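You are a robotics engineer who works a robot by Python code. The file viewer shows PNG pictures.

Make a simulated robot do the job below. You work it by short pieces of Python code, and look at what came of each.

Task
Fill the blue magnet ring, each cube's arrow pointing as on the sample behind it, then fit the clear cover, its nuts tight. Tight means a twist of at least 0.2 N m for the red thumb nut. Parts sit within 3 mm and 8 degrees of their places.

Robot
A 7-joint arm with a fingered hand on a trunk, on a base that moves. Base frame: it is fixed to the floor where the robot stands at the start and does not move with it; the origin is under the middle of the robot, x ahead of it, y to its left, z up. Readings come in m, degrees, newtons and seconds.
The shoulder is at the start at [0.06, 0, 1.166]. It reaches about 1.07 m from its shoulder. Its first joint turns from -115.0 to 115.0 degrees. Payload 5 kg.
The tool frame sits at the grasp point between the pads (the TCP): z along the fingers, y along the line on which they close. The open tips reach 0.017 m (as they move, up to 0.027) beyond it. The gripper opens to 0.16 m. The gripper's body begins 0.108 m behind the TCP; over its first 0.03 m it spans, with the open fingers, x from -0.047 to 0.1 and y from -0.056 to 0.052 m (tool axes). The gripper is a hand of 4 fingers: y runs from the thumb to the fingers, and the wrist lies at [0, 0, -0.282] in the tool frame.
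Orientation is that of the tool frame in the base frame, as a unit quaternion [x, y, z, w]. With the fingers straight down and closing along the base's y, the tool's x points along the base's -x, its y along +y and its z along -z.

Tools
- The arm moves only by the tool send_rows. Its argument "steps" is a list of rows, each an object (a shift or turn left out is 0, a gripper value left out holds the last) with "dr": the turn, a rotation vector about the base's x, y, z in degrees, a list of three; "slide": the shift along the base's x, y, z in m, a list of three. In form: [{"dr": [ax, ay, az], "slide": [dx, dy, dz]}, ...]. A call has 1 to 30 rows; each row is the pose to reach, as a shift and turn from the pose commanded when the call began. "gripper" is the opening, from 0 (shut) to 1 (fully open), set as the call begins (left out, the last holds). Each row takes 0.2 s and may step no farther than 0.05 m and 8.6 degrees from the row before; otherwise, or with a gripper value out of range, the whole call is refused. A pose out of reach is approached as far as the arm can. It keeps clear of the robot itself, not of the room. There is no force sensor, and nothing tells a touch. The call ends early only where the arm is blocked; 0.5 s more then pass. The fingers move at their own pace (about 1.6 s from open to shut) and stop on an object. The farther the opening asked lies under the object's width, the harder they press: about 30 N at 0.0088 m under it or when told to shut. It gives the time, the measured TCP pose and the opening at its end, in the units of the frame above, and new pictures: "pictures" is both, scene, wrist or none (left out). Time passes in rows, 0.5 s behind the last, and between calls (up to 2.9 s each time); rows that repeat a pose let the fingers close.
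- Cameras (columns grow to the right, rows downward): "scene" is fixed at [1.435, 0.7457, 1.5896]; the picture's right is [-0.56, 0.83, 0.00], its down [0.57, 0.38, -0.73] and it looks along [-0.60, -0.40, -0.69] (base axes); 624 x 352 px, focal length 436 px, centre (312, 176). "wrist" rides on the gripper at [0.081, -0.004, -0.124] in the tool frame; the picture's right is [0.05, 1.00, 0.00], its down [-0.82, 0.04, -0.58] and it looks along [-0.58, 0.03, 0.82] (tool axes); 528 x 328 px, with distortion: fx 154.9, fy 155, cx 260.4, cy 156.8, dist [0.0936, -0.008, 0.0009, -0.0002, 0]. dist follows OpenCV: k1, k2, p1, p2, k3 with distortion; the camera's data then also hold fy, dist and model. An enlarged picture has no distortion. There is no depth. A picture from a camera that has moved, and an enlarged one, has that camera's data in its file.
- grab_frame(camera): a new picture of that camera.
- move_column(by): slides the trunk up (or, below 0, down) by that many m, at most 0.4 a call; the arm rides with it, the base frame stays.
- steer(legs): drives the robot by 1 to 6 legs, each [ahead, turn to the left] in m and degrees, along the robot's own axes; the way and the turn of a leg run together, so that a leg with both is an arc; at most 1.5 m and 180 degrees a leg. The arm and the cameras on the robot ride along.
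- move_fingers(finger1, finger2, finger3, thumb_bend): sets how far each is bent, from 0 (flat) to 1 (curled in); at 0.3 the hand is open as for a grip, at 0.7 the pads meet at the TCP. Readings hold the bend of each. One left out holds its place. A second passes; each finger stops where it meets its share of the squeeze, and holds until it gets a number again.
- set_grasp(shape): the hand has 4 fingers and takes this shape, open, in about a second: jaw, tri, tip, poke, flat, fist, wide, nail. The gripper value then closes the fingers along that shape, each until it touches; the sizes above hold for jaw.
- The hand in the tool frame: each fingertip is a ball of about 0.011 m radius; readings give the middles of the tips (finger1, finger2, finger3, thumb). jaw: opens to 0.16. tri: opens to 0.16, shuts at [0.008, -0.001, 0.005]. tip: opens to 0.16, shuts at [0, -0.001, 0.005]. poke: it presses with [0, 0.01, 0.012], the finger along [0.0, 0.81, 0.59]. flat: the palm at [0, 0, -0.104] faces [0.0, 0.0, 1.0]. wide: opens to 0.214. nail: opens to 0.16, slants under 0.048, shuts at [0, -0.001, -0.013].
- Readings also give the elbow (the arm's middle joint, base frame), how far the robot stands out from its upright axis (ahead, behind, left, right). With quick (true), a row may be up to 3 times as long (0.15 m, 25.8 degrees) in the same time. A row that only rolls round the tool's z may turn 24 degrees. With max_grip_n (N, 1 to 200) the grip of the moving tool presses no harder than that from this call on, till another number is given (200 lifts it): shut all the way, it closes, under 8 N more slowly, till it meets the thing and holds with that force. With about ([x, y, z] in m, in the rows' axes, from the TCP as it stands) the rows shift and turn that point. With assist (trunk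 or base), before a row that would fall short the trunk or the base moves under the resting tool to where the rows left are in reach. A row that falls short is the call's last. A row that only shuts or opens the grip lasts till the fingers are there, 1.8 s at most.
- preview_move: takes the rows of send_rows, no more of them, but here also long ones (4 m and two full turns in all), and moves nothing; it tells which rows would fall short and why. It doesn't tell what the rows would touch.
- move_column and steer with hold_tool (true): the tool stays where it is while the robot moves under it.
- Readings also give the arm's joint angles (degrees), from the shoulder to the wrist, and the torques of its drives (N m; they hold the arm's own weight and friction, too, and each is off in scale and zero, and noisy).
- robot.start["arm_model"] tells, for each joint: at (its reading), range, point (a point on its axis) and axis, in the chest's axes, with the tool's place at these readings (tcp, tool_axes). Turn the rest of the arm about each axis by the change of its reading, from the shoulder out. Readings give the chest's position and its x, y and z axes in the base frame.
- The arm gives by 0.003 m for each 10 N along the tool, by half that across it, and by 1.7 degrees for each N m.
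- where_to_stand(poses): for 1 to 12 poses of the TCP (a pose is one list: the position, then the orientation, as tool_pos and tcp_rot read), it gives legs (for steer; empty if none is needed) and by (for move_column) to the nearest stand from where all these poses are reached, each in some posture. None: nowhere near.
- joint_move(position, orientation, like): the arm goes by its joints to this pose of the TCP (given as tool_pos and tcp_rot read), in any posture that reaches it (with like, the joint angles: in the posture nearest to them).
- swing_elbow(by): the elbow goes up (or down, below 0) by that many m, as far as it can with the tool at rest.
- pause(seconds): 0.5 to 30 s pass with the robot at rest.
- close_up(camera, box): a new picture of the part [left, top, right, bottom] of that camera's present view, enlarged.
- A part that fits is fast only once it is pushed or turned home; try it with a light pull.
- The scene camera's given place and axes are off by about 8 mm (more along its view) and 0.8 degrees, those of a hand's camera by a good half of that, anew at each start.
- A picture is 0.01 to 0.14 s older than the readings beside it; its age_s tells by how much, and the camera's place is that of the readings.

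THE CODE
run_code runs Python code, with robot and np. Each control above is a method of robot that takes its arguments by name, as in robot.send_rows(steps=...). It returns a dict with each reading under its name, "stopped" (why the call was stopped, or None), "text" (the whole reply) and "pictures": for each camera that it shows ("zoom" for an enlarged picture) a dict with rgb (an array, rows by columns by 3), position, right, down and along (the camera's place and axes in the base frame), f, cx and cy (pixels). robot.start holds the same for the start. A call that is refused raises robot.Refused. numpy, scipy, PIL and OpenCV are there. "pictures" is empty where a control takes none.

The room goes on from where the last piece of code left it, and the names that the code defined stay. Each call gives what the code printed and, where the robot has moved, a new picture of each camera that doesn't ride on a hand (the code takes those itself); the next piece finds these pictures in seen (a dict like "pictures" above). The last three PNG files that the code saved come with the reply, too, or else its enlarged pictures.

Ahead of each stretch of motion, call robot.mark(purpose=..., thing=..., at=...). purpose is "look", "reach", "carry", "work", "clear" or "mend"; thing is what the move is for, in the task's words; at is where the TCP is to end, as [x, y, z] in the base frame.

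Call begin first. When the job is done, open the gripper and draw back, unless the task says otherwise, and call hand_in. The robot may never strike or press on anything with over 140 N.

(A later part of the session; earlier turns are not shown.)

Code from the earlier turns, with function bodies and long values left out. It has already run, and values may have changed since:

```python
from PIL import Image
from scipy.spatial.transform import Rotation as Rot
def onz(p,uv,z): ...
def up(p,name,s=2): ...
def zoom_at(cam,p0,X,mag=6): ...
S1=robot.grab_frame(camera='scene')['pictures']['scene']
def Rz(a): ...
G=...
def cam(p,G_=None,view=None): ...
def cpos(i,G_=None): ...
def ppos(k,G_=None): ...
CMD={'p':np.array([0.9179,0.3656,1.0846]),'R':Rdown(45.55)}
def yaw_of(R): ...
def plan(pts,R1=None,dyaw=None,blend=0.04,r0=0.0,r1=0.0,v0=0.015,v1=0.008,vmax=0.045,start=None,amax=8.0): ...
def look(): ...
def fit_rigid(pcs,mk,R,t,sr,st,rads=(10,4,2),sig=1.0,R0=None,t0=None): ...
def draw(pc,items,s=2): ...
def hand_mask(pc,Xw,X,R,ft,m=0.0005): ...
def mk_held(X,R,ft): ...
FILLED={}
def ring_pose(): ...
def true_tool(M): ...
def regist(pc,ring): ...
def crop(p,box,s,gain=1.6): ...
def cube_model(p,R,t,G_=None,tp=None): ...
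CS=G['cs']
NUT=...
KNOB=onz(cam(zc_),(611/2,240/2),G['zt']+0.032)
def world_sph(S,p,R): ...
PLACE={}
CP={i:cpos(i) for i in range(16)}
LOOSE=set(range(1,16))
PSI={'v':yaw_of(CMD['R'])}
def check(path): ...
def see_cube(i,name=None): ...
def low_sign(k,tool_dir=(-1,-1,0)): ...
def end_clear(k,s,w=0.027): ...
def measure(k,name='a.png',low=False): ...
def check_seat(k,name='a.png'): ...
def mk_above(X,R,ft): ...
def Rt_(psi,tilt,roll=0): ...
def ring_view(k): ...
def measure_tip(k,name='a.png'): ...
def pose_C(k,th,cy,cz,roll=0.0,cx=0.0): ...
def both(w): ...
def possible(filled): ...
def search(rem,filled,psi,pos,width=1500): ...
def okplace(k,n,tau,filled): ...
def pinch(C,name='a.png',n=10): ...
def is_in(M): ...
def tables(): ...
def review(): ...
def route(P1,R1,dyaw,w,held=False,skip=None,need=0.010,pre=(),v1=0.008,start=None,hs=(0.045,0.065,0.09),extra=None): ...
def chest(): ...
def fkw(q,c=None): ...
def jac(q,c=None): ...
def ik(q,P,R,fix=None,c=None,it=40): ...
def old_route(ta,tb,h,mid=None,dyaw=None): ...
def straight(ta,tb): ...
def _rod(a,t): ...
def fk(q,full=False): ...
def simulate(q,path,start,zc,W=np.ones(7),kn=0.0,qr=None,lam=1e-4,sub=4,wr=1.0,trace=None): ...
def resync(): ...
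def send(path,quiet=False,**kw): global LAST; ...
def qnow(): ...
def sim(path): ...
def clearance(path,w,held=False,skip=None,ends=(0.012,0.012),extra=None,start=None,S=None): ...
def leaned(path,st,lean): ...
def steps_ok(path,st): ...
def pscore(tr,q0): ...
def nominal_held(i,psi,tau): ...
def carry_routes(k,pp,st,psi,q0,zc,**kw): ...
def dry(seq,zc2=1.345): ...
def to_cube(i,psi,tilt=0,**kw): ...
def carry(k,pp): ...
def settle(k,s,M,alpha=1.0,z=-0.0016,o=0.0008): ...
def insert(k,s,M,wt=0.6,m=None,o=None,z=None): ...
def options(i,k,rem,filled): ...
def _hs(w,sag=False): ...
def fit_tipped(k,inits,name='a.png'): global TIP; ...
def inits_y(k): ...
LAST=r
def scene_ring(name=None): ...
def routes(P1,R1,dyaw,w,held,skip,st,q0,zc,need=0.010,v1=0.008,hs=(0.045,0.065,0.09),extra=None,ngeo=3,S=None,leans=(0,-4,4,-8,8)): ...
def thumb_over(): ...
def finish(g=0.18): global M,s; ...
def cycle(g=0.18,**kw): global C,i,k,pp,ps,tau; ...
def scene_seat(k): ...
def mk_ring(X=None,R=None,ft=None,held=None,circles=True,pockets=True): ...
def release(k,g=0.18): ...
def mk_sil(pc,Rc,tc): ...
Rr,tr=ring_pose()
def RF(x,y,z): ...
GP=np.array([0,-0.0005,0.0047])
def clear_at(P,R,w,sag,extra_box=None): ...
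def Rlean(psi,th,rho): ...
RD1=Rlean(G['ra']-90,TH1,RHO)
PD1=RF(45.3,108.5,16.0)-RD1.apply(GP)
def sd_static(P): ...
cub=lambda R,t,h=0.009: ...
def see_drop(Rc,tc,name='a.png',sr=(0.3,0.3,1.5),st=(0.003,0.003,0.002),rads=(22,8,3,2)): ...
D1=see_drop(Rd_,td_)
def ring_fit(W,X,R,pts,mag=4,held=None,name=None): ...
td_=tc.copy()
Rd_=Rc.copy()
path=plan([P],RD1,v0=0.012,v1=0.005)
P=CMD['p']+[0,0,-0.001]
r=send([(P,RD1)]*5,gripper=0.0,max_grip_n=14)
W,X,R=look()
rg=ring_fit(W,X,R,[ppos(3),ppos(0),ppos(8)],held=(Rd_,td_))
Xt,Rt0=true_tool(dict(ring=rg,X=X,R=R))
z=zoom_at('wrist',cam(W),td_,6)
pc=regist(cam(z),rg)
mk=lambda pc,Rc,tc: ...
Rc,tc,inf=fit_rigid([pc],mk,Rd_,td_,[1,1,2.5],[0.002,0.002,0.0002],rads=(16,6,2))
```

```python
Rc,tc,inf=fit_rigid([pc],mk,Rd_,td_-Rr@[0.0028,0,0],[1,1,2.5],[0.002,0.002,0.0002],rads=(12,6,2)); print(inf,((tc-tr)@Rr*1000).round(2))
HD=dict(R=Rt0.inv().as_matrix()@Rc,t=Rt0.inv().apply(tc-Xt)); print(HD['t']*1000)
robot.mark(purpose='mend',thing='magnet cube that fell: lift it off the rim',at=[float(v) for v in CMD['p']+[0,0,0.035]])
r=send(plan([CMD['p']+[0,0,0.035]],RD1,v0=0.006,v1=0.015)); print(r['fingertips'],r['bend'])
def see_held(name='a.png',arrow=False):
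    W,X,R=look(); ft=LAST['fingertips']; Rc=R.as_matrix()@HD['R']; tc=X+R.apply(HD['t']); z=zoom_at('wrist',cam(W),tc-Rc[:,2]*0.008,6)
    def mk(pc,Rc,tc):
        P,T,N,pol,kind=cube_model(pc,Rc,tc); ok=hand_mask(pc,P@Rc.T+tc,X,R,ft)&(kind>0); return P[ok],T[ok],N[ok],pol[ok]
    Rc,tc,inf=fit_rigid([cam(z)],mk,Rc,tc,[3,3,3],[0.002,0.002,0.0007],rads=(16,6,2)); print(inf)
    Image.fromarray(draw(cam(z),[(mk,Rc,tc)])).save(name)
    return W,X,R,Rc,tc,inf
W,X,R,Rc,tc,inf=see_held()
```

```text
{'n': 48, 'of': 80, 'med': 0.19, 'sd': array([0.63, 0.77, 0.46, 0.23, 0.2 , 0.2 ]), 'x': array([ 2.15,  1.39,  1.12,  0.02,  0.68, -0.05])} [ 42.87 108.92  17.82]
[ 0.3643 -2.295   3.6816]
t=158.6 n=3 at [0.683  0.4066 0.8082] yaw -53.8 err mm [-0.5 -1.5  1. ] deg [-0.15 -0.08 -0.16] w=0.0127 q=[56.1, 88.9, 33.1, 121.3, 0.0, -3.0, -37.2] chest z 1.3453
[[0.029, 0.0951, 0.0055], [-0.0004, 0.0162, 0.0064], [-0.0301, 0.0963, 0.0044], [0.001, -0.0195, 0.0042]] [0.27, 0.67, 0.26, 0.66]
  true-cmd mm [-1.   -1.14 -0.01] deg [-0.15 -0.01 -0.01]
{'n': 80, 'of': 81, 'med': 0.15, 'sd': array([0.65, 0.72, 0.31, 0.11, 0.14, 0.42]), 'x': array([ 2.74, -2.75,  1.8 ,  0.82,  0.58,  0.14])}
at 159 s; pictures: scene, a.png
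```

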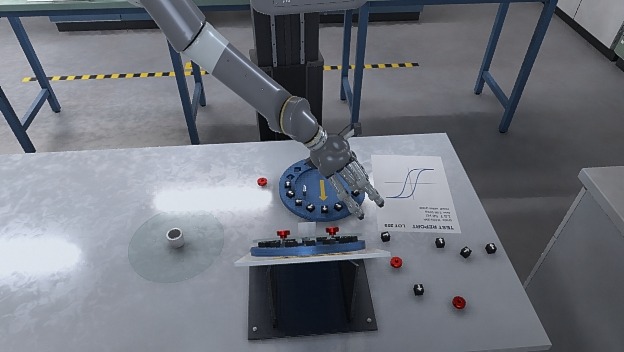

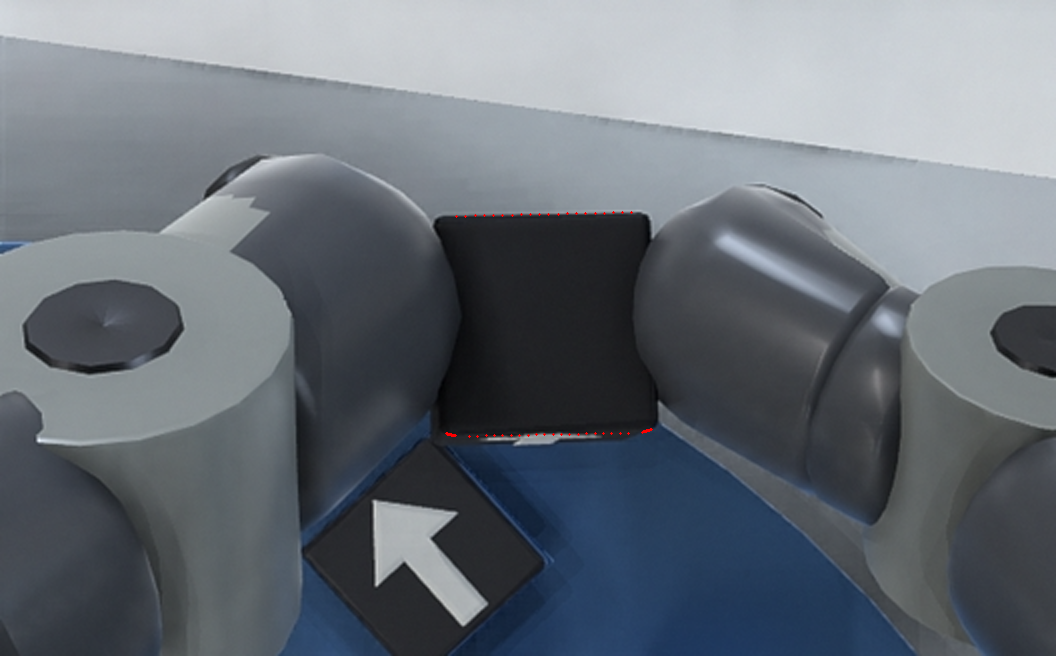

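```python
HD=dict(R=R.inv().as_matrix()@Rc,t=R.inv().apply(tc-X))
ctr_t=HD['t']-HD['R'][:,2]*CS/2; EX=cub(HD['R'],ctr_t)
corn=np.array([ctr_t+HD['R']@(np.array([a,b,c])*CS/2) for a in(-1,1) for b in(-1,1) for c in(-1,1)])
psi2=-18
for th2,rho in ((-23,2.5),(-23,4),(-26,4.5),(-28,5)):
    R2=Rlean(psi2,th2,rho); P2=RF(45,-180,-15.6+19)-R2.apply(GP); cz=np.sort((P2+R2.apply(corn))[:,2]-G['zt'])*1000
    arrow_n=R2.apply(-HD['R'][:,1])
    S=_hs(0.014,True); Q,r_=world_sph(S,P2,R2); h=(Q[:,2]-r_-G['zt'])*1000
    print(th2,rho,cz[:4].round(1),'arrow face tilt',np.degrees(np.arccos(arrow_n[2])).round(1),'thumb',h[S[:,1]<0].min().round(1),'finger',h[(S[:,1]>0)&(S[:,1]<0.07)].min().round(1),'spare',h[S[:,1]>0.07].min().round(1))
```

```text
-23 2.5 [ 3.5  3.6 11.9 11.9] arrow face tilt 28.0 thumb 2.6 finger 4.6 spare -0.9
-23 4 [ 3.2  3.8 11.6 12.2] arrow face tilt 28.0 thumb 2.0 finger 5.1 spare 1.6
-26 4.5 [ 3.8  4.4 11.3 11.9] arrow face tilt 25.0 thumb 1.8 finger 5.3 spare 1.0
-28 5 [ 4.1  4.9 11.1 11.8] arrow face tilt 23.0 thumb 1.6 finger 5.6 spare 0.9
at 159 s; pictures: none, as the robot has not moved
```

```python
R2=Rlean(psi2,-25,4.3); P2=RF(45,-180,-15.6+19)-R2.apply(GP)
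zc=LAST['chest position'][2]; st=dict(CMD); best=None
for h in (0.012,0.02,0.03):
    a=CMD['p']+[0,0,h]+Rr@[0,-0.012,0]; b=np.r_[P2[:2],a[2]-0.012]
    path=plan([a,b,P2],R2,psi2-PSI['v'],blend=[0.02,0.025],r0=0.005,r1=0.02,v1=0.006,vmax=0.04,amax=7.0)
    c=clearance(path,0.015,True,None,ends=(0.004,0.03),extra=EX); tr_=[]; simulate(qnow(),path,(st['p'],st['R']),zc,trace=tr_)
    print(h,len(path),c,tr_[-1].round(0),pscore(tr_,qnow()))
    if c[0]>0.012 and best is None: best=path
check(best); assert steps_ok(best,st)
robot.mark(purpose='mend',thing='fallen magnet cube: turn it arrow-up and set it on the table',at=[float(v) for v in P2])
r=send(best); PSI['v']=psi2; print(r['fingertips'],r['bend'])
W,X,R,Rc,tc,inf=see_held(); up(W,'b.png',2)
print('arrow face tilt',np.degrees(np.arccos(-Rc[2,1])))
```

```text
0.012 14 (0.0064, 'stud2', 5) [ 15.  79.   0. 130.  37. -59. -41.] (np.float64(0.662055155183055), 0)
0.02 14 (0.0143, 'stud2', 5) [ 16.  79.   0. 130.  37. -59. -42.] (np.float64(0.6629645657466579), 0)
0.03 15 (0.0243, 'k3', 0) [ 16.  79.   0. 130.  37. -59. -42.] (np.float64(0.6642172391568896), 0)
t=161.9 n=14 at [0.8483 0.1763 0.7634] yaw -18.0 err mm [-1.5  0.7  0.3] deg [-0.01 -0.21 -0.29] w=0.0123 q=[16.1, 78.8, 0.9, 129.9, 37.5, -60.0, -42.0] chest z 1.3446
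[[0.0296, 0.0934, 0.0046], [-0.0004, 0.0162, 0.0064], [-0.0304, 0.0939, 0.0051], [0.0, -0.0206, 0.0042]] [0.28, 0.67, 0.28, 0.66]
  true-cmd mm [-2.19  1.05 -1.07] deg [-0.01 -0.22 -0.32]
{'n': 61, 'of': 65, 'med': 0.12, 'sd': array([0.59, 0.4 , 1.19, 0.54, 0.13, 0.36]), 'x': array([-2.37, -1.63, -4.15, -0.58, -0.3 , -0.12])}
arrow face tilt 23.42952519714601
at 162 s; pictures: scene, a.png, b.png
```

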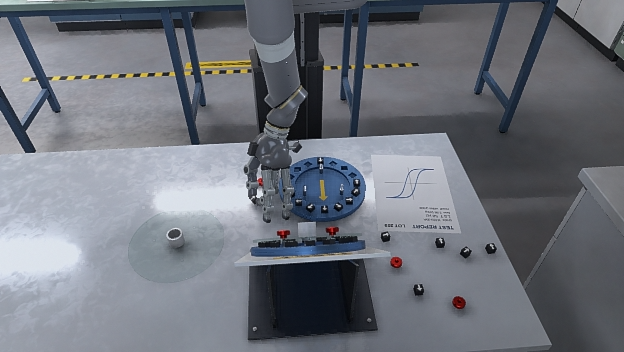

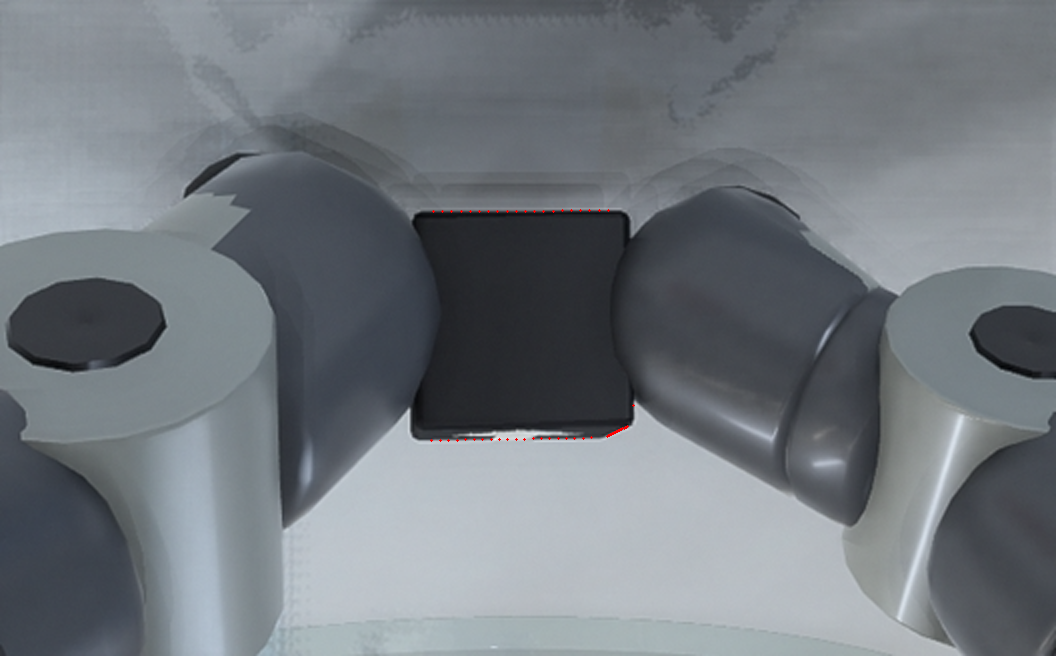

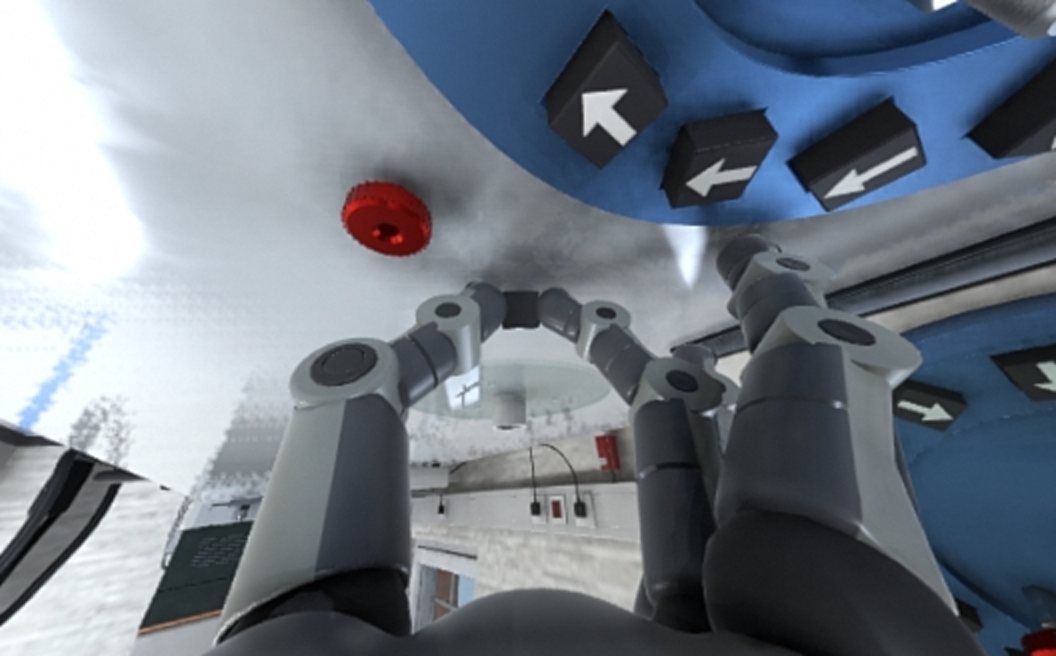

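```python
SIDE=dict(W=W,X=X,R=R,knob=zoom_at('wrist',cam(W),KNOB-[0,0,0.016],4),nut=zoom_at('wrist',cam(W),NUT[0]-[0,0,0.008],6),ringz=[zoom_at('wrist',cam(W),ppos(k_),4) for k_ in (12,14)])
up(SIDE['knob'],'b.png',2); up(SIDE['nut'],'c.png',2)
robot.mark(purpose='mend',thing='fallen magnet cube: let it settle arrow-up',at=[float(v) for v in CMD['p']])
r=send([(CMD['p'],CMD['R'])],gripper=0.19,max_grip_n=200); print(r['fingertips'])
W,X,R=look(); z=zoom_at('wrist',cam(W),RF(45,-180,-5),6); up(z,'a.png',2)
```

```text
t=163.4 n=1 at [0.8483 0.1763 0.7634] yaw -18.0 err mm [-0.9  0.4  0.7] deg [-0.01 -0.21 -0.29] w=0.0302 q=[16.2, 78.8, 0.9, 130.0, 37.4, -60.0, -42.0] chest z 1.3446
[[0.0303, 0.1239, -0.014], [-0.0006, 0.026, 0.0063], [-0.0303, 0.124, -0.0145], [-0.0001, -0.0279, 0.0038]]
  true-cmd mm [-0.87  0.71  0.99] deg [ 0.07 -0.27 -0.2 ]
at 163 s; pictures: scene, b.png, c.png, a.png
```

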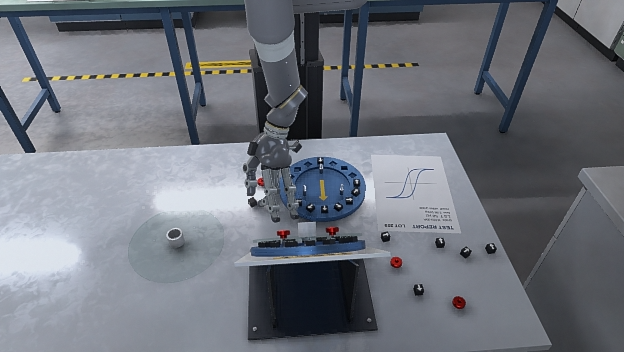

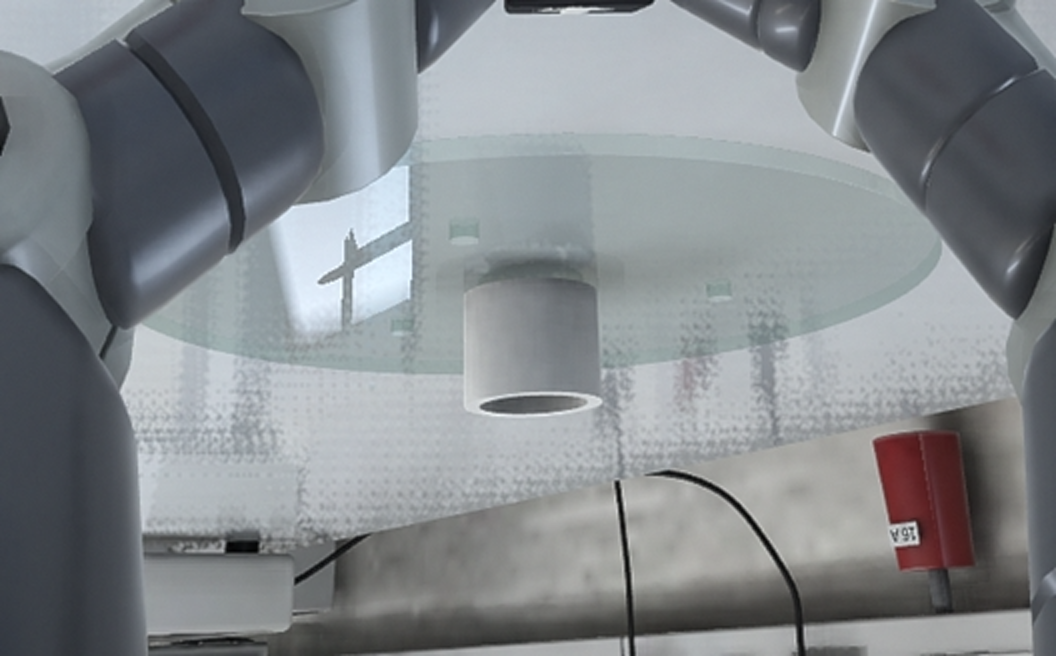

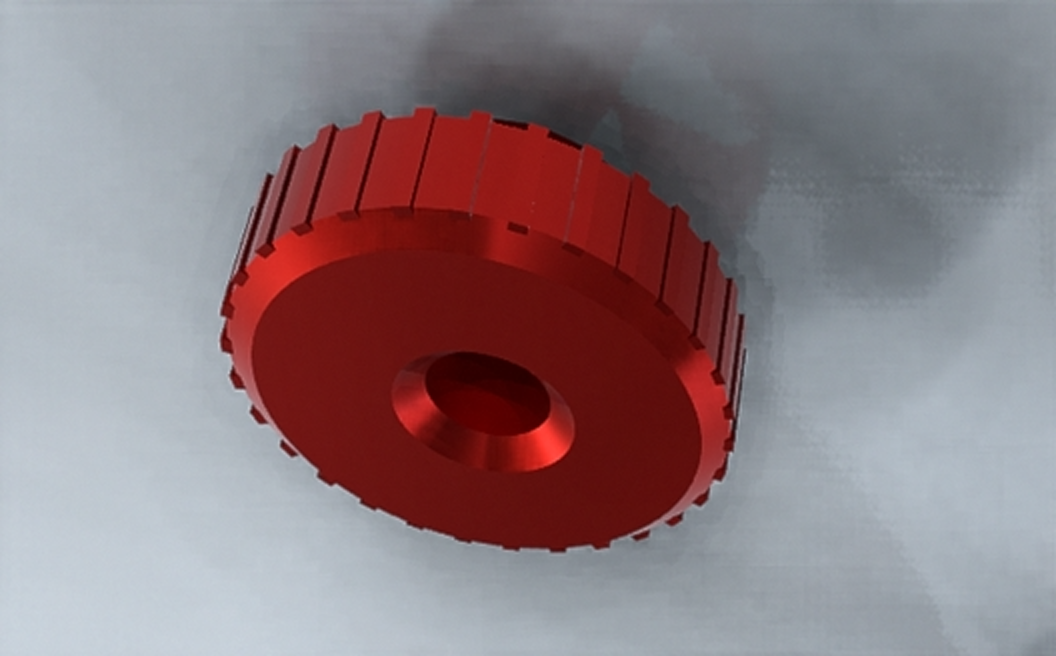

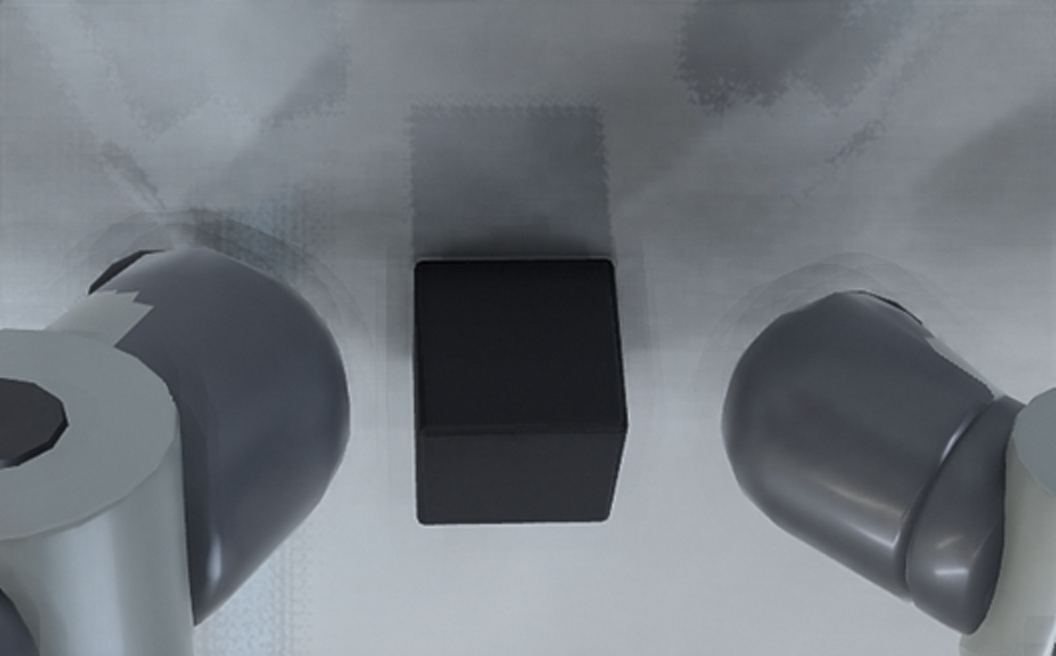

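```python
ft=LAST['fingertips']
def mks(pc,Rc,tc):
    P,T,N,pol,kind=cube_model(pc,Rc,tc); ok=hand_mask(pc,P@Rc.T+tc,X,R,ft)&(kind>0); return P[ok],T[ok],N[ok],pol[ok]
pc=cam(z); t0=onz(pc,(262,238),G['zt']+CS)
Rc,tc,inf=fit_rigid([pc],mks,Rz(psi2),t0,[0.15,0.15,5],[0.005,0.005,0.001],rads=(22,10,4,2)); print(inf,tc,yaw_of(Rot.from_matrix(Rc)*Rot.from_quat([0,1,0,0])),((tc-tr)@Rr*1000).round(1))
Image.fromarray(draw(pc,[(mks,Rc,tc)])).save('a.png')
zs=zoom_at('scene',cam(S1),tc,6); Image.fromarray(crop(zs,(212,96,412,256),5,1.5)).save('b.png')
```

```text
{'n': 120, 'of': 120, 'med': 0.06, 'sd': array([0.13, 0.14, 0.22, 0.26, 0.07, 0.17]), 'x': array([ 0.03, -0.02, -1.31, -0.68, -0.39,  0.63])} [0.8617 0.1709 0.7587] -19.305423250523475 [  51.6 -190.5    2.9]
at 163 s; pictures: a.png, b.png
```

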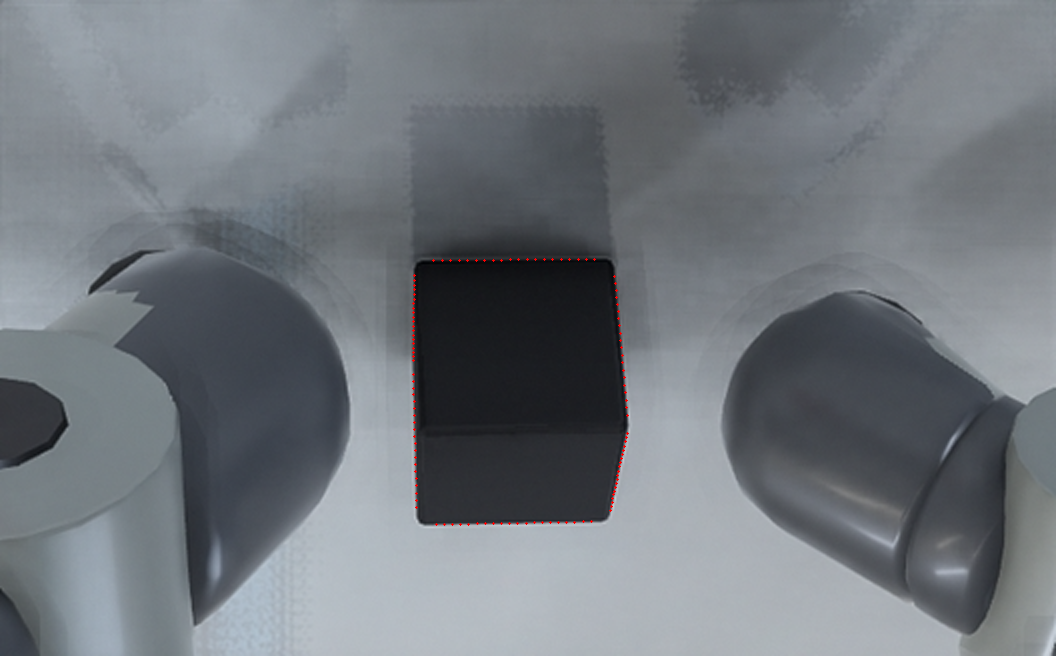

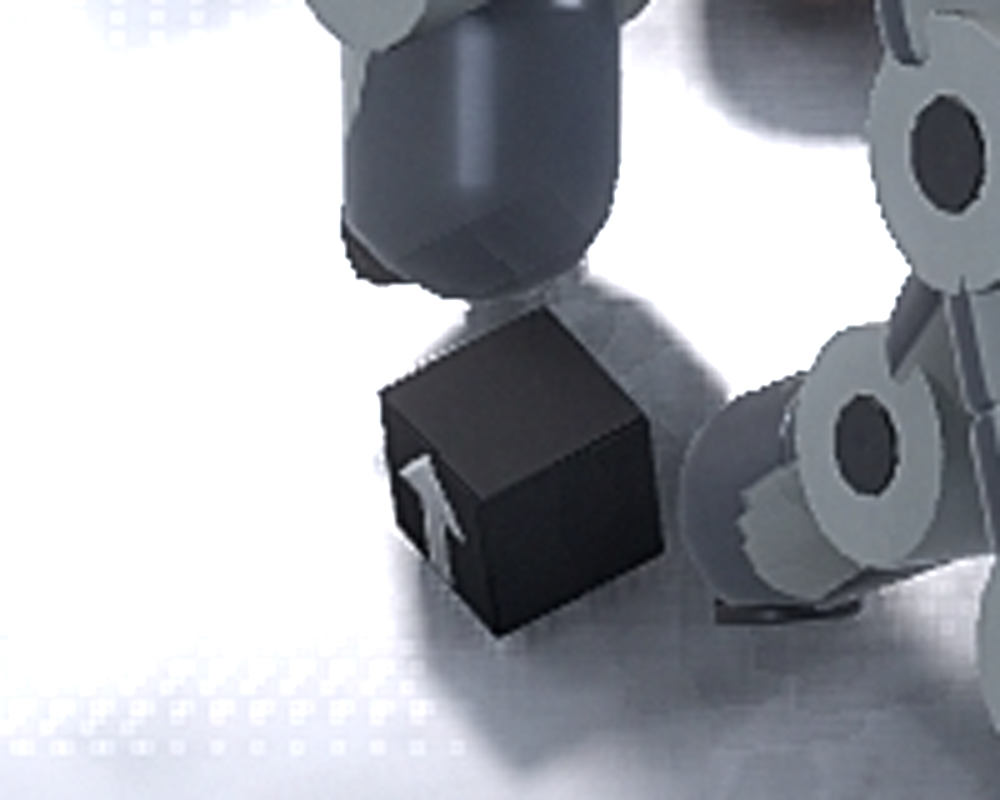

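```python
psi2=-19.3; nA=np.array([np.cos(np.radians(psi2)),np.sin(np.radians(psi2)),0])
err=tc[2]-(G['zt']+CS); TC4=tc+(CMD['p']-X)*0   # top middle as seen from the read pose
off=X-CMD['p']; print(off*1000)
TC4=np.r_[tc[:2],G['zt']+CS]
RD3=Rlean(psi2,43,3); gp=np.r_[(TC4+nA*0.0062)[:2],G['zt']+0.0162]+[0.0008,-0.0005,-0.0008]
g0=CMD['p']+CMD['R'].apply(GP); N=9; path=[]
for t in np.arange(1,N+1)/N:
    R_=Rlean(psi2,-25+68*t,4.3-1.3*t); g=g0+(gp-g0)*t+[0,0,0.006*np.sin(np.pi*min(1,t*1.02))**0.7]
    path.append((g-R_.apply(GP),R_))
path[-1]=(gp-RD3.apply(GP),RD3)
print([min(v[0] for v in (clear_at(p,R_,0.03,False) or {0:(99,)}).values()) for p,R_ in path]); print(clear_at(*path[-1],0.03,False))
tr_=[]; simulate(qnow(),path,(CMD['p'],CMD['R']),LAST['chest position'][2],trace=tr_); print(np.array(tr_).round(0)); assert steps_ok(path,CMD); check(path)
```

```text
[-0.8678  0.7113  0.9918]
[3.9, 5.4, 6.6, 6.5, 5.8, 4.7, 3.3, 1.6, -0.7]
{'sbase': (1.9, (-30, 125, -15)), 'table': (-0.7, (-5, -34, 17))}
[[ 22.  75.   0. 129.  27. -47. -46.]
 [ 27.  72.   1. 127.  16. -34. -50.]
 [ 34.  70.   3. 124.   7. -21. -54.]
 [ 40.  70.   6. 119.  -2.  -7. -59.]
 [ 47.  71.   9. 113.  -8.   7. -64.]
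 [ 51.  74.  12. 107. -12.  21. -71.]
 [ 54.  77.  14.  99. -15.  35. -77.]
 [ 55.  82.  15.  90. -17.  49. -84.]
 [ 56.  87.  15.  81. -20.  64. -90.]]
at 163 s; pictures: scene
```

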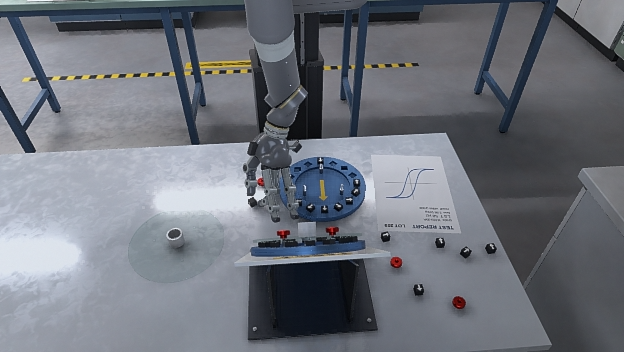

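```python
psi3=psi2+1; RD3=Rlean(psi3,43,3); gp=np.r_[(TC4+nA*0.0066)[:2],G['zt']+0.0162]+[0.0008,-0.0005,-0.0003]; path=[]
for t in np.arange(1,N+1)/N:
    R_=Rlean(-18+(psi3+18)*t,-25+68*t,4.3-1.3*t); g=g0+(gp-g0)*t+[0,0,0.005*max(0,np.sin(np.pi*t))**0.7]
    path.append((g-R_.apply(GP),R_))
assert steps_ok(path,CMD)
robot.mark(purpose='mend',thing='fallen magnet cube: grip it by the corner at its arrow face',at=[float(v) for v in path[-1][0]])
r=send(path); PSI['v']=psi3; print(r['fingertips'])
W,X,R=look(); ft=LAST['fingertips']; z=zoom_at('wrist',cam(W),TC4-[0,0,0.008],6); pc=cam(z)
Rc,tc,inf=fit_rigid([pc],mks,Rz(psi2),TC4,[0.15,0.15,2],[0.003,0.003,0.0015],rads=(22,10,4,2)); print(inf)
for j in (1,3): print('tip in cube frame',j,((X+R.apply(ft[j])-tc)@Rc*1000).round(1))
Image.fromarray(draw(pc,[(mks,Rc,tc)])).save('a.png')
```

```text
t=165.8 n=9 at [0.8719 0.1675 0.7595] yaw -18.3 err mm [ 0.7 -2.2  1.8] deg [-0.06  0.02 -0.04] w=0.0308 q=[56.0, 87.1, 15.8, 80.4, -22.0, 64.3, -89.7] chest z 1.3447
[[0.0297, 0.1248, -0.0148], [-0.0006, 0.026, 0.0063], [-0.0295, 0.1228, -0.013], [-0.0001, -0.0279, 0.0038]]
  true-cmd mm [-1.76 -0.88  0.59] deg [-0.19  0.14 -0.03]
{'n': 114, 'of': 120, 'med': 0.13, 'sd': array([0.13, 0.13, 0.24, 0.06, 0.06, 0.29]), 'x': array([-0.1 ,  0.03,  0.09, -1.5 , -0.55,  0.38])}
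tip in cube frame 1 [ 6.3 25.9 -2. ]
tip in cube frame 3 [  8.5 -28.   -2.5]
at 166 s; pictures: scene, a.png
```

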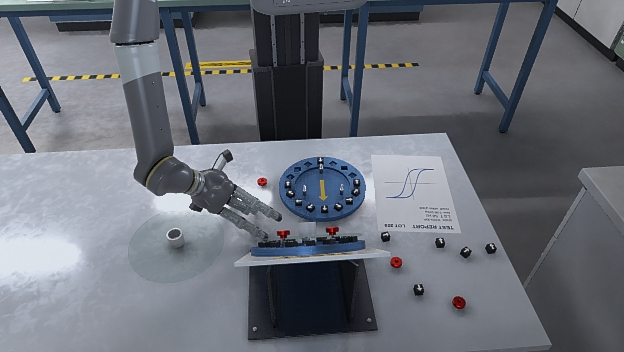

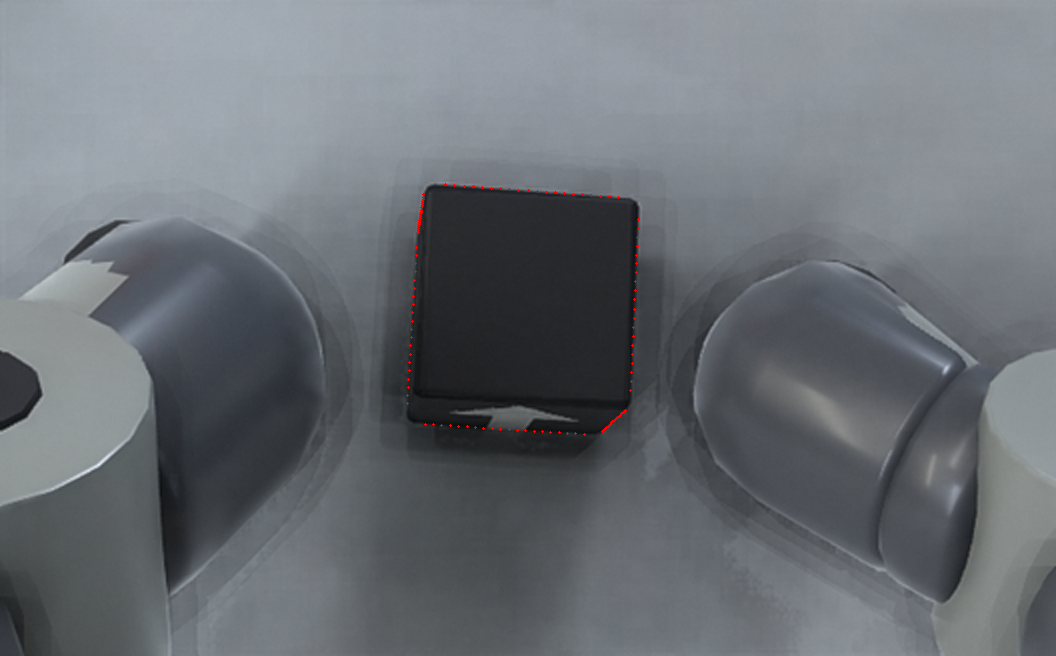

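```python
P=CMD['p']-nA*0.002
r=send([(P,RD3)]*5,gripper=0.0,max_grip_n=12); print(r['fingertips'],r['bend'])
W,X,R=look(); ft=LAST['fingertips']; z=zoom_at('wrist',cam(W),TC4-[0,0,0.008],6); pc=cam(z)
Rc,tc,inf=fit_rigid([pc],mks,Rz(psi2),TC4+[-0.0015,-0.0005,0],[1,1,3],[0.003,0.003,0.0007],rads=(22,10,4,2)); print(inf)
for j in (1,3): print('tip in cube frame',j,((X+R.apply(ft[j])-tc)@Rc*1000).round(1))
Image.fromarray(draw(pc,[(mks,Rc,tc)])).save('a.png')
```

```text
t=167.3 n=5 at [0.87   0.1682 0.7595] yaw -18.3 err mm [ 0.3 -0.4  0.3] deg [-0.06  0.02 -0.04] w=0.0158 q=[56.0, 86.9, 15.9, 80.9, -21.8, 63.6, -89.5] chest z 1.3447
[[0.0296, 0.1152, -0.007], [0.0007, 0.016, 0.0064], [-0.0305, 0.1122, -0.0051], [0.0, -0.0205, 0.0044]] [0.11, 0.67, 0.11, 0.66]
  true-cmd mm [0.1  0.21 1.91] deg [-0.09 -0.16 -0.04]
{'n': 59, 'of': 69, 'med': 0.15, 'sd': array([0.43, 0.46, 0.47, 0.15, 0.12, 0.62]), 'x': array([ 1.32,  2.67,  0.51,  1.4 , -0.35, -0.43])}
tip in cube frame 1 [ 3.5 17.3  0.5]
tip in cube frame 3 [  5.7 -19.2  -0. ]
at 167 s; pictures: scene, a.png
```

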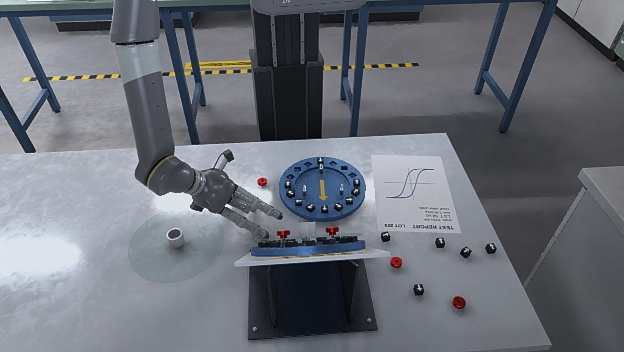

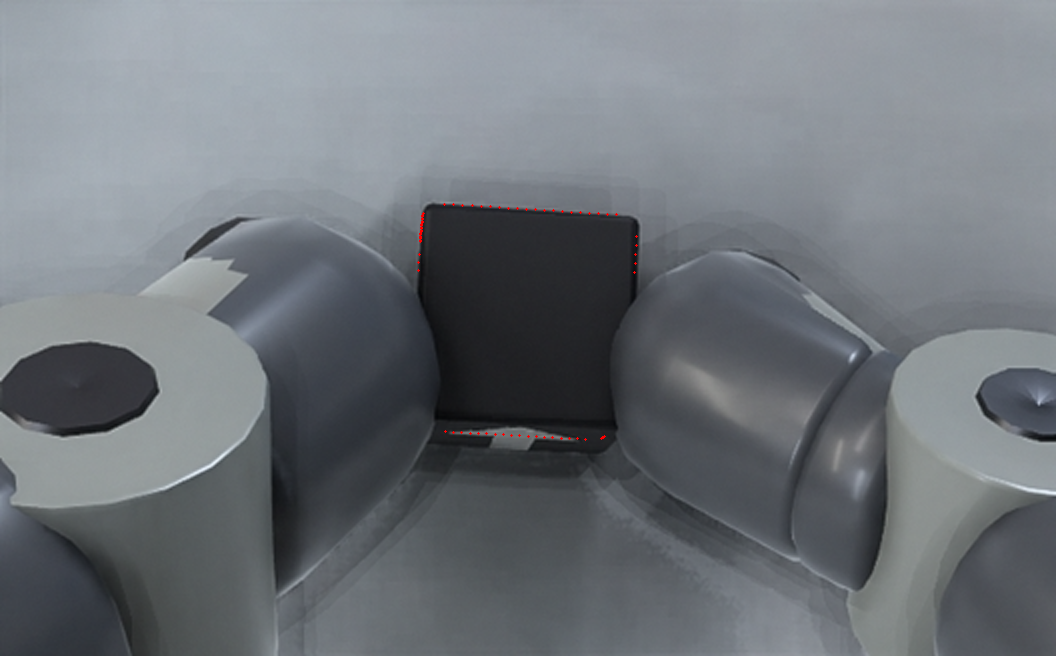

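```python
g0=CMD['p']+CMD['R'].apply(GP); path=[]; N=11
hs_=[0.0045,0.009,0.011,0.0115,0.0115,0.0115,0.011,0.010,0.008,0.0052,0.0028]
ts_=[0.03,0.12,0.235,0.35,0.465,0.58,0.695,0.81,0.91,0.975,1]
for h,t in zip(hs_,ts_):
    R_=Rlean(psi3,43-68*t,3+1.3*t); g=g0+[0,0,h]-nA*0.012*t; path.append((g-R_.apply(GP),R_))
print((g[2]-G['zt'])*1000,[min(v[0] for v in (clear_at(p,R_,0.014,True) or {0:(99,)}).values()) for p,R_ in path]); assert steps_ok(path,CMD)
robot.mark(purpose='mend',thing='fallen magnet cube: turn it arrow-up on the table',at=[float(v) for v in path[-1][0]])
r=send(path); print(r['fingertips'],r['bend'])
W,X,R=look(); ft=LAST['fingertips']; z=zoom_at('wrist',cam(W),g-[0,0,0.008],6); up(z,'a.png',2)
zs=zoom_at('scene',cam(S1),g,6); Image.fromarray(crop(zs,(212,96,412,256),5,1.5)).save('b.png')
```

```text
18.700000000036354 [-6.5, 0.7, 6.5, 10.7, 10.8, 11.2, 10.6, 9.1, 6.9, 4.0, 0.9]
t=170.1 n=11 at [0.8537 0.1737 0.7632] yaw -18.3 err mm [-1.5  0.2  0.6] deg [-0.25 -0.28 -0.04] w=0.0153 q=[13.5, 78.7, -1.3, 129.4, 35.8, -58.0, -39.5] chest z 1.3458
[[0.0298, 0.0953, 0.0037], [0.0007, 0.016, 0.0064], [-0.0297, 0.0971, 0.0034], [0.0, -0.0205, 0.0044]] [0.27, 0.67, 0.25, 0.66]
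  true-cmd mm [-1.84  1.02  0.39] deg [-0.17 -0.26 -0.11]
at 170 s; pictures: scene, a.png, b.png
```

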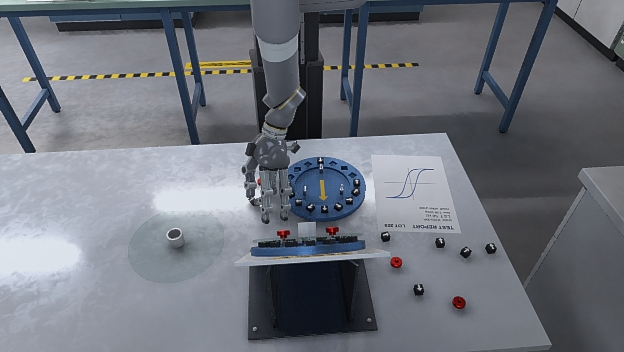

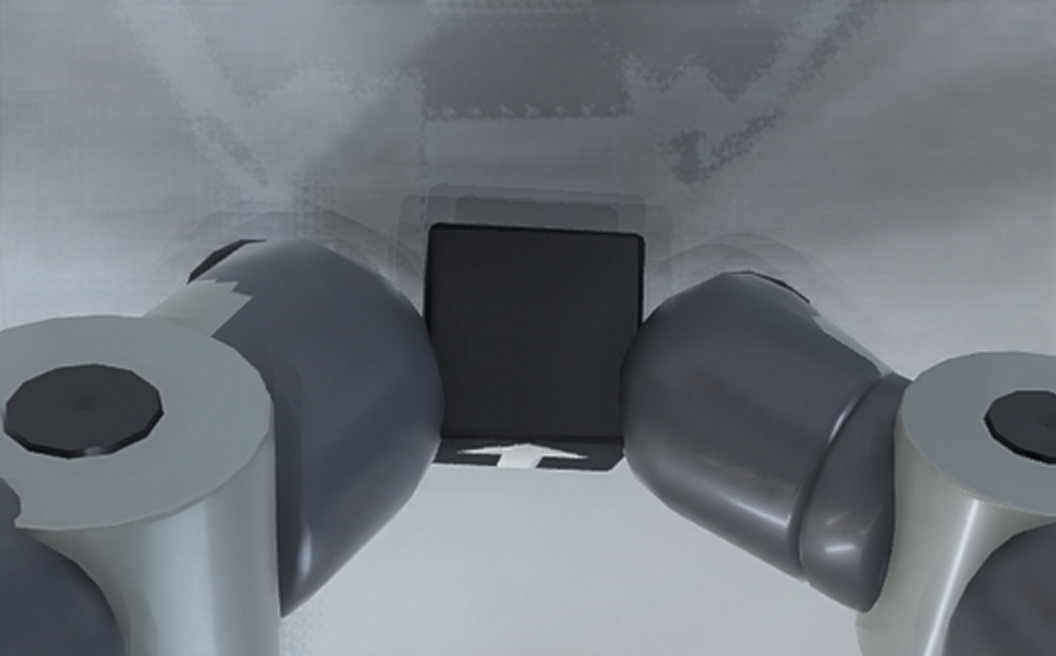

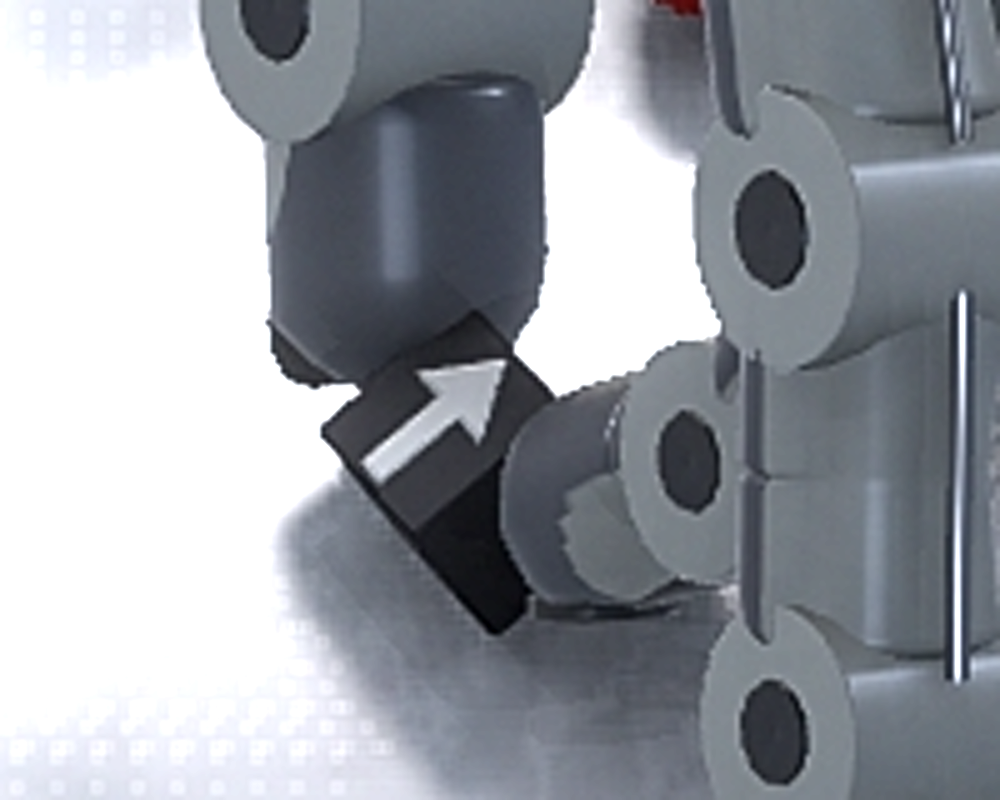

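```python
Rc0=Rz(psi2+180)@Rot.from_euler('y',-22,degrees=True).as_matrix()
t0=X+R.apply(GP)+Rc0@np.array([-0.0072,0,0.0033])
mkA=mk_held(X,R,ft)
def mkB(pc,Rc,tc):
    P,T,N,pol,kind=cube_model(pc,Rc,tc); ok=hand_mask(pc,P@Rc.T+tc,X,R,ft,0.001); return P[ok],T[ok],N[ok],pol[ok]
Rc,tc,inf=fit_rigid([cam(z)],mkB,Rc0,t0,[3,3,3],[0.002,0.002,0.002],rads=(14,8,4,2)); print(inf)
Rc,tc,inf=fit_rigid([cam(z),cam(zs)],mkB,Rc,tc,[3,3,3],[0.002,0.002,0.002],rads=(8,4,2)); print(inf)
cz=np.array([tc+Rc@np.array([a,b,-2])*CS/2 for a in(-1,1) for b in(-1,1)]); print((cz[:,2]-G['zt'])*1000,np.degrees(np.arccos(Rc[2,2])))
Image.fromarray(np.hstack([draw(cam(z),[(mkB,Rc,tc)],1),draw(cam(zs),[(mkB,Rc,tc)],1)[12:340]])).save('a.png')
```

```text
{'n': 146, 'of': 150, 'med': 0.09, 'sd': array([0.26, 0.22, 0.33, 0.29, 0.08, 0.17]), 'x': array([ 2.63, -2.1 , -1.7 , -0.19, -1.03,  0.23])}
{'n': 298, 'of': 302, 'med': 0.18, 'sd': array([0.21, 0.19, 0.27, 0.05, 0.03, 0.03]), 'x': array([ 0.21, -0.08,  0.06, -0.23,  0.01,  0.14])}
[ 0.5182 -0.549   6.8902  5.8231] 21.196182066121267
at 170 s; pictures: a.png
```

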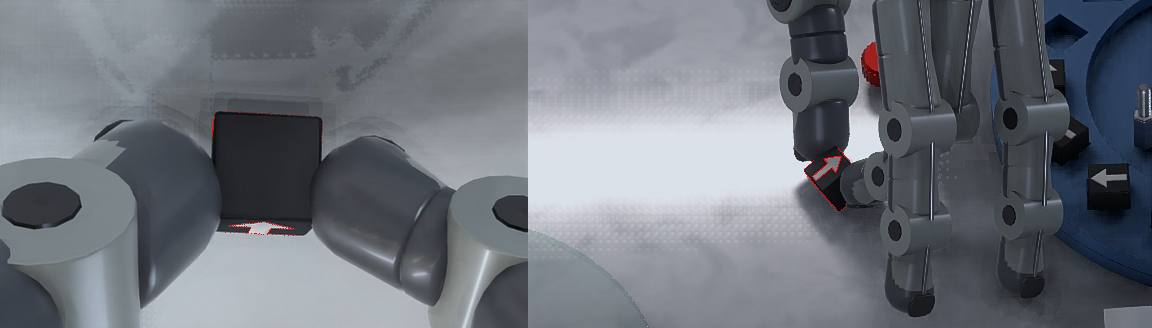

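```python
r=send([(CMD['p'],CMD['R'])],gripper=0.18,max_grip_n=200); print(r['fingertips'])
W,X,R=look(); ft=LAST['fingertips']; t0=np.r_[tc[:2],G['zt']+CS]-nA*0.006
z=zoom_at('wrist',cam(W),t0-[0,0,0.008],6); zs=zoom_at('scene',cam(S1),t0,6)
Rc,tc,inf=fit_rigid([cam(z)],mkB,Rz(psi2+180),t0,[0.15,0.15,4],[0.003,0.003,0.001],rads=(24,10,4,2)); print(inf)
Rc2,tc2,inf=fit_rigid([cam(zs)],mkB,Rc,tc*[1,1,0]+[0,0,G['zt']+CS],[0.1,0.1,1],[0.003,0.003,0.0001],rads=(8,4,2)); print(inf,tc,tc2)
Image.fromarray(np.hstack([draw(cam(z),[(mkB,Rc,tc)],1),draw(cam(zs),[(mkB,Rc2,tc2)],1)[12:340]])).save('a.png')
```

```text
t=171.6 n=1 at [0.8537 0.1737 0.7632] yaw -18.3 err mm [-1.4  0.   0.4] deg [-0.36 -0.26 -0.07] w=0.0282 q=[13.5, 78.8, -1.3, 129.4, 35.9, -57.9, -39.6] chest z 1.3458
[[0.0301, 0.1237, -0.0147], [0.0, 0.0253, 0.0066], [-0.03, 0.123, -0.0141], [-0.0002, -0.0261, 0.0037]]
  true-cmd mm [-1.65  0.82  0.24] deg [-0.22 -0.27 -0.17]
{'n': 208, 'of': 208, 'med': 0.09, 'sd': array([0.1 , 0.12, 0.18, 0.22, 0.05, 0.14]), 'x': array([ 0.04, -0.01, -0.79,  1.99, -0.58, -0.16])}
{'n': 176, 'of': 176, 'med': 0.08, 'sd': array([0.1 , 0.1 , 0.53, 0.09, 0.09, 0.1 ]), 'x': array([ 0.01,  0.01, -0.15, -0.22,  0.02, -0.  ])} [0.8571 0.1716 0.7579] [0.8569 0.1716 0.758 ]
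at 172 s; pictures: scene, a.png
```

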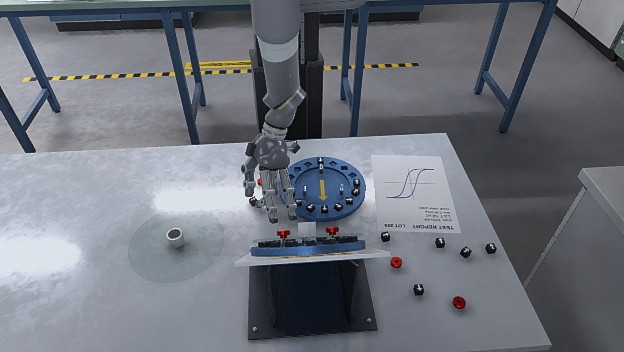

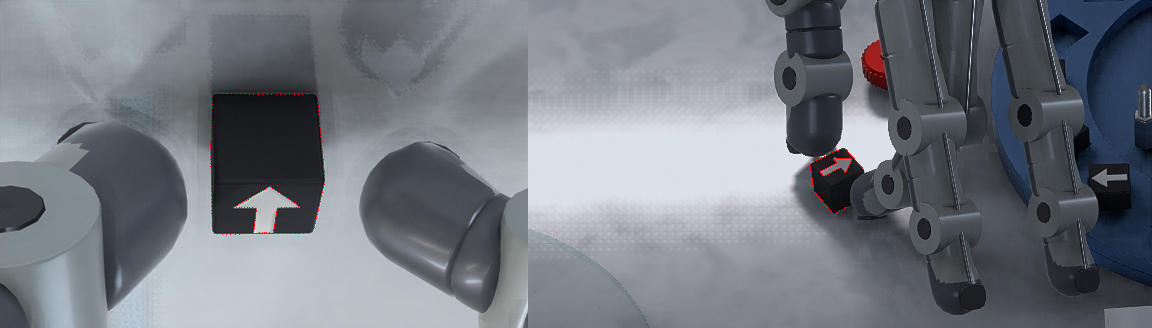

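```python
G['x4'],G['y4']=(tc[:2]+tc2[:2])/2; G['a4']=np.degrees(np.arctan2(Rc[1,0],Rc[0,0])); LOOSE.add(4); print(G['a4'])
CP[4]=cpos(4); tables()
for k_ in (5,6,7,9,10,11):
    for n in range(4):
        st2,o2,w=PLACE[k_,n,0]; print(k_,n,round((G['ra']+45*k_+90*n+180)%360-180),round(st2*1000,1),{j:round(v*1000,1) for j,v in o2.items() if v<0.004})
B=search(set(LOOSE),set(FILLED),PSI['v'],cpos(4))
for b in B[:6]: print(round(b[0],1),b[-1])
```

```text
159.91353190372257
5 0 -99 7.6 {}
5 1 -9 22.8 {4: np.float64(1.3), 6: np.float64(-6.7)}
5 2 81 17.9 {}
5 3 171 8.4 {4: np.float64(-2.1), 6: np.float64(-3.0)}
6 0 -54 -1.8 {5: np.float64(1.3)}
6 1 36 10.5 {7: np.float64(-2.1)}
6 2 126 33.6 {5: np.float64(-2.3)}
6 3 -144 13.7 {7: np.float64(1.3), 9: np.float64(1.2)}
7 0 -9 13.7 {4: np.float64(1.2), 6: np.float64(-3.9), 8: np.float64(-2.3)}
7 1 81 -4.1 {}
7 2 171 24.9 {6: np.float64(-6.5), 8: np.float64(1.3)}
7 3 -99 -2.1 {}
9 0 81 22.8 {8: np.float64(1.3), 10: np.float64(-6.7)}
9 1 171 -4.4 {}
9 2 -99 16.2 {8: np.float64(-2.1), 10: np.float64(-3.0)}
9 3 -9 -1.6 {}
10 0 126 32.1 {11: np.float64(-2.1)}
10 1 -144 11.5 {9: np.float64(-2.3)}
10 2 -54 -1.8 {11: np.float64(1.3), 13: np.float64(1.2)}
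10 3 36 13.2 {9: np.float64(1.3)}
11 0 171 19.8 {}
11 1 -99 17.1 {10: np.float64(-6.5), 12: np.float64(1.3)}
11 2 -9 6.8 {}
11 3 81 7.0 {8: np.float64(1.2), 10: np.float64(-3.9), 12: np.float64(-2.3)}
157.1 [(4, 7, -20.1, -188.8, 0, 12, 12), (3, 11, -41.3, -8.8, 0, 12, 7), (13, 9, 37.9, 81.2, -12, 11, 12), (8, 6, 41.8, 126.2, 0, 12, 12), (10, 10, 70.5, 36.2, 0, 12, 12), (5, 5, 37.6, 81.2, 0, 12, 12)]
157.7 [(4, 11, -20.1, -8.8, 0, 12, 7), (10, 7, -19.5, -188.8, 0, 12, 12), (8, 6, 41.8, 126.2, 0, 12, 12), (13, 9, 37.9, 81.2, -12, 11, 12), (5, 5, 37.6, 81.2, 0, 12, 12), (3, 10, 48.7, 36.2, 0, 12, 12)]
166.6 [(4, 7, -20.1, -188.8, 0, 12, 12), (10, 6, -19.5, 126.2, 0, 12, 12), (8, 5, 41.8, 81.2, 0, 12, 12), (13, 9, 37.9, 81.2, -12, 11, 12), (3, 10, 48.7, 36.2, 0, 12, 12), (5, 11, 37.6, -8.8, 0, 12, 7)]
181.9 [(4, 7, -20.1, -188.8, 0, 12, 12), (3, 11, -41.3, -8.8, 0, 12, 7), (13, 9, 37.9, 81.2, -12, 11, 12), (5, 6, 37.6, 126.2, -12, 11, 12), (10, 10, 70.5, 36.2, 0, 12, 12), (8, 5, -138.2, -98.8, 0, 12, 8)]
188.1 [(4, 7, -20.1, -188.8, 0, 12, 12), (10, 6, -19.5, 126.2, 0, 12, 12), (13, 9, 37.9, 81.2, -12, 11, 12), (5, 5, 37.6, 81.2, -12, 11, 12), (3, 10, 48.7, 36.2, 0, 12, 12), (8, 11, -138.2, -188.8, 0, 12, 12)]
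at 172 s; pictures: none, as the robot has not moved
```

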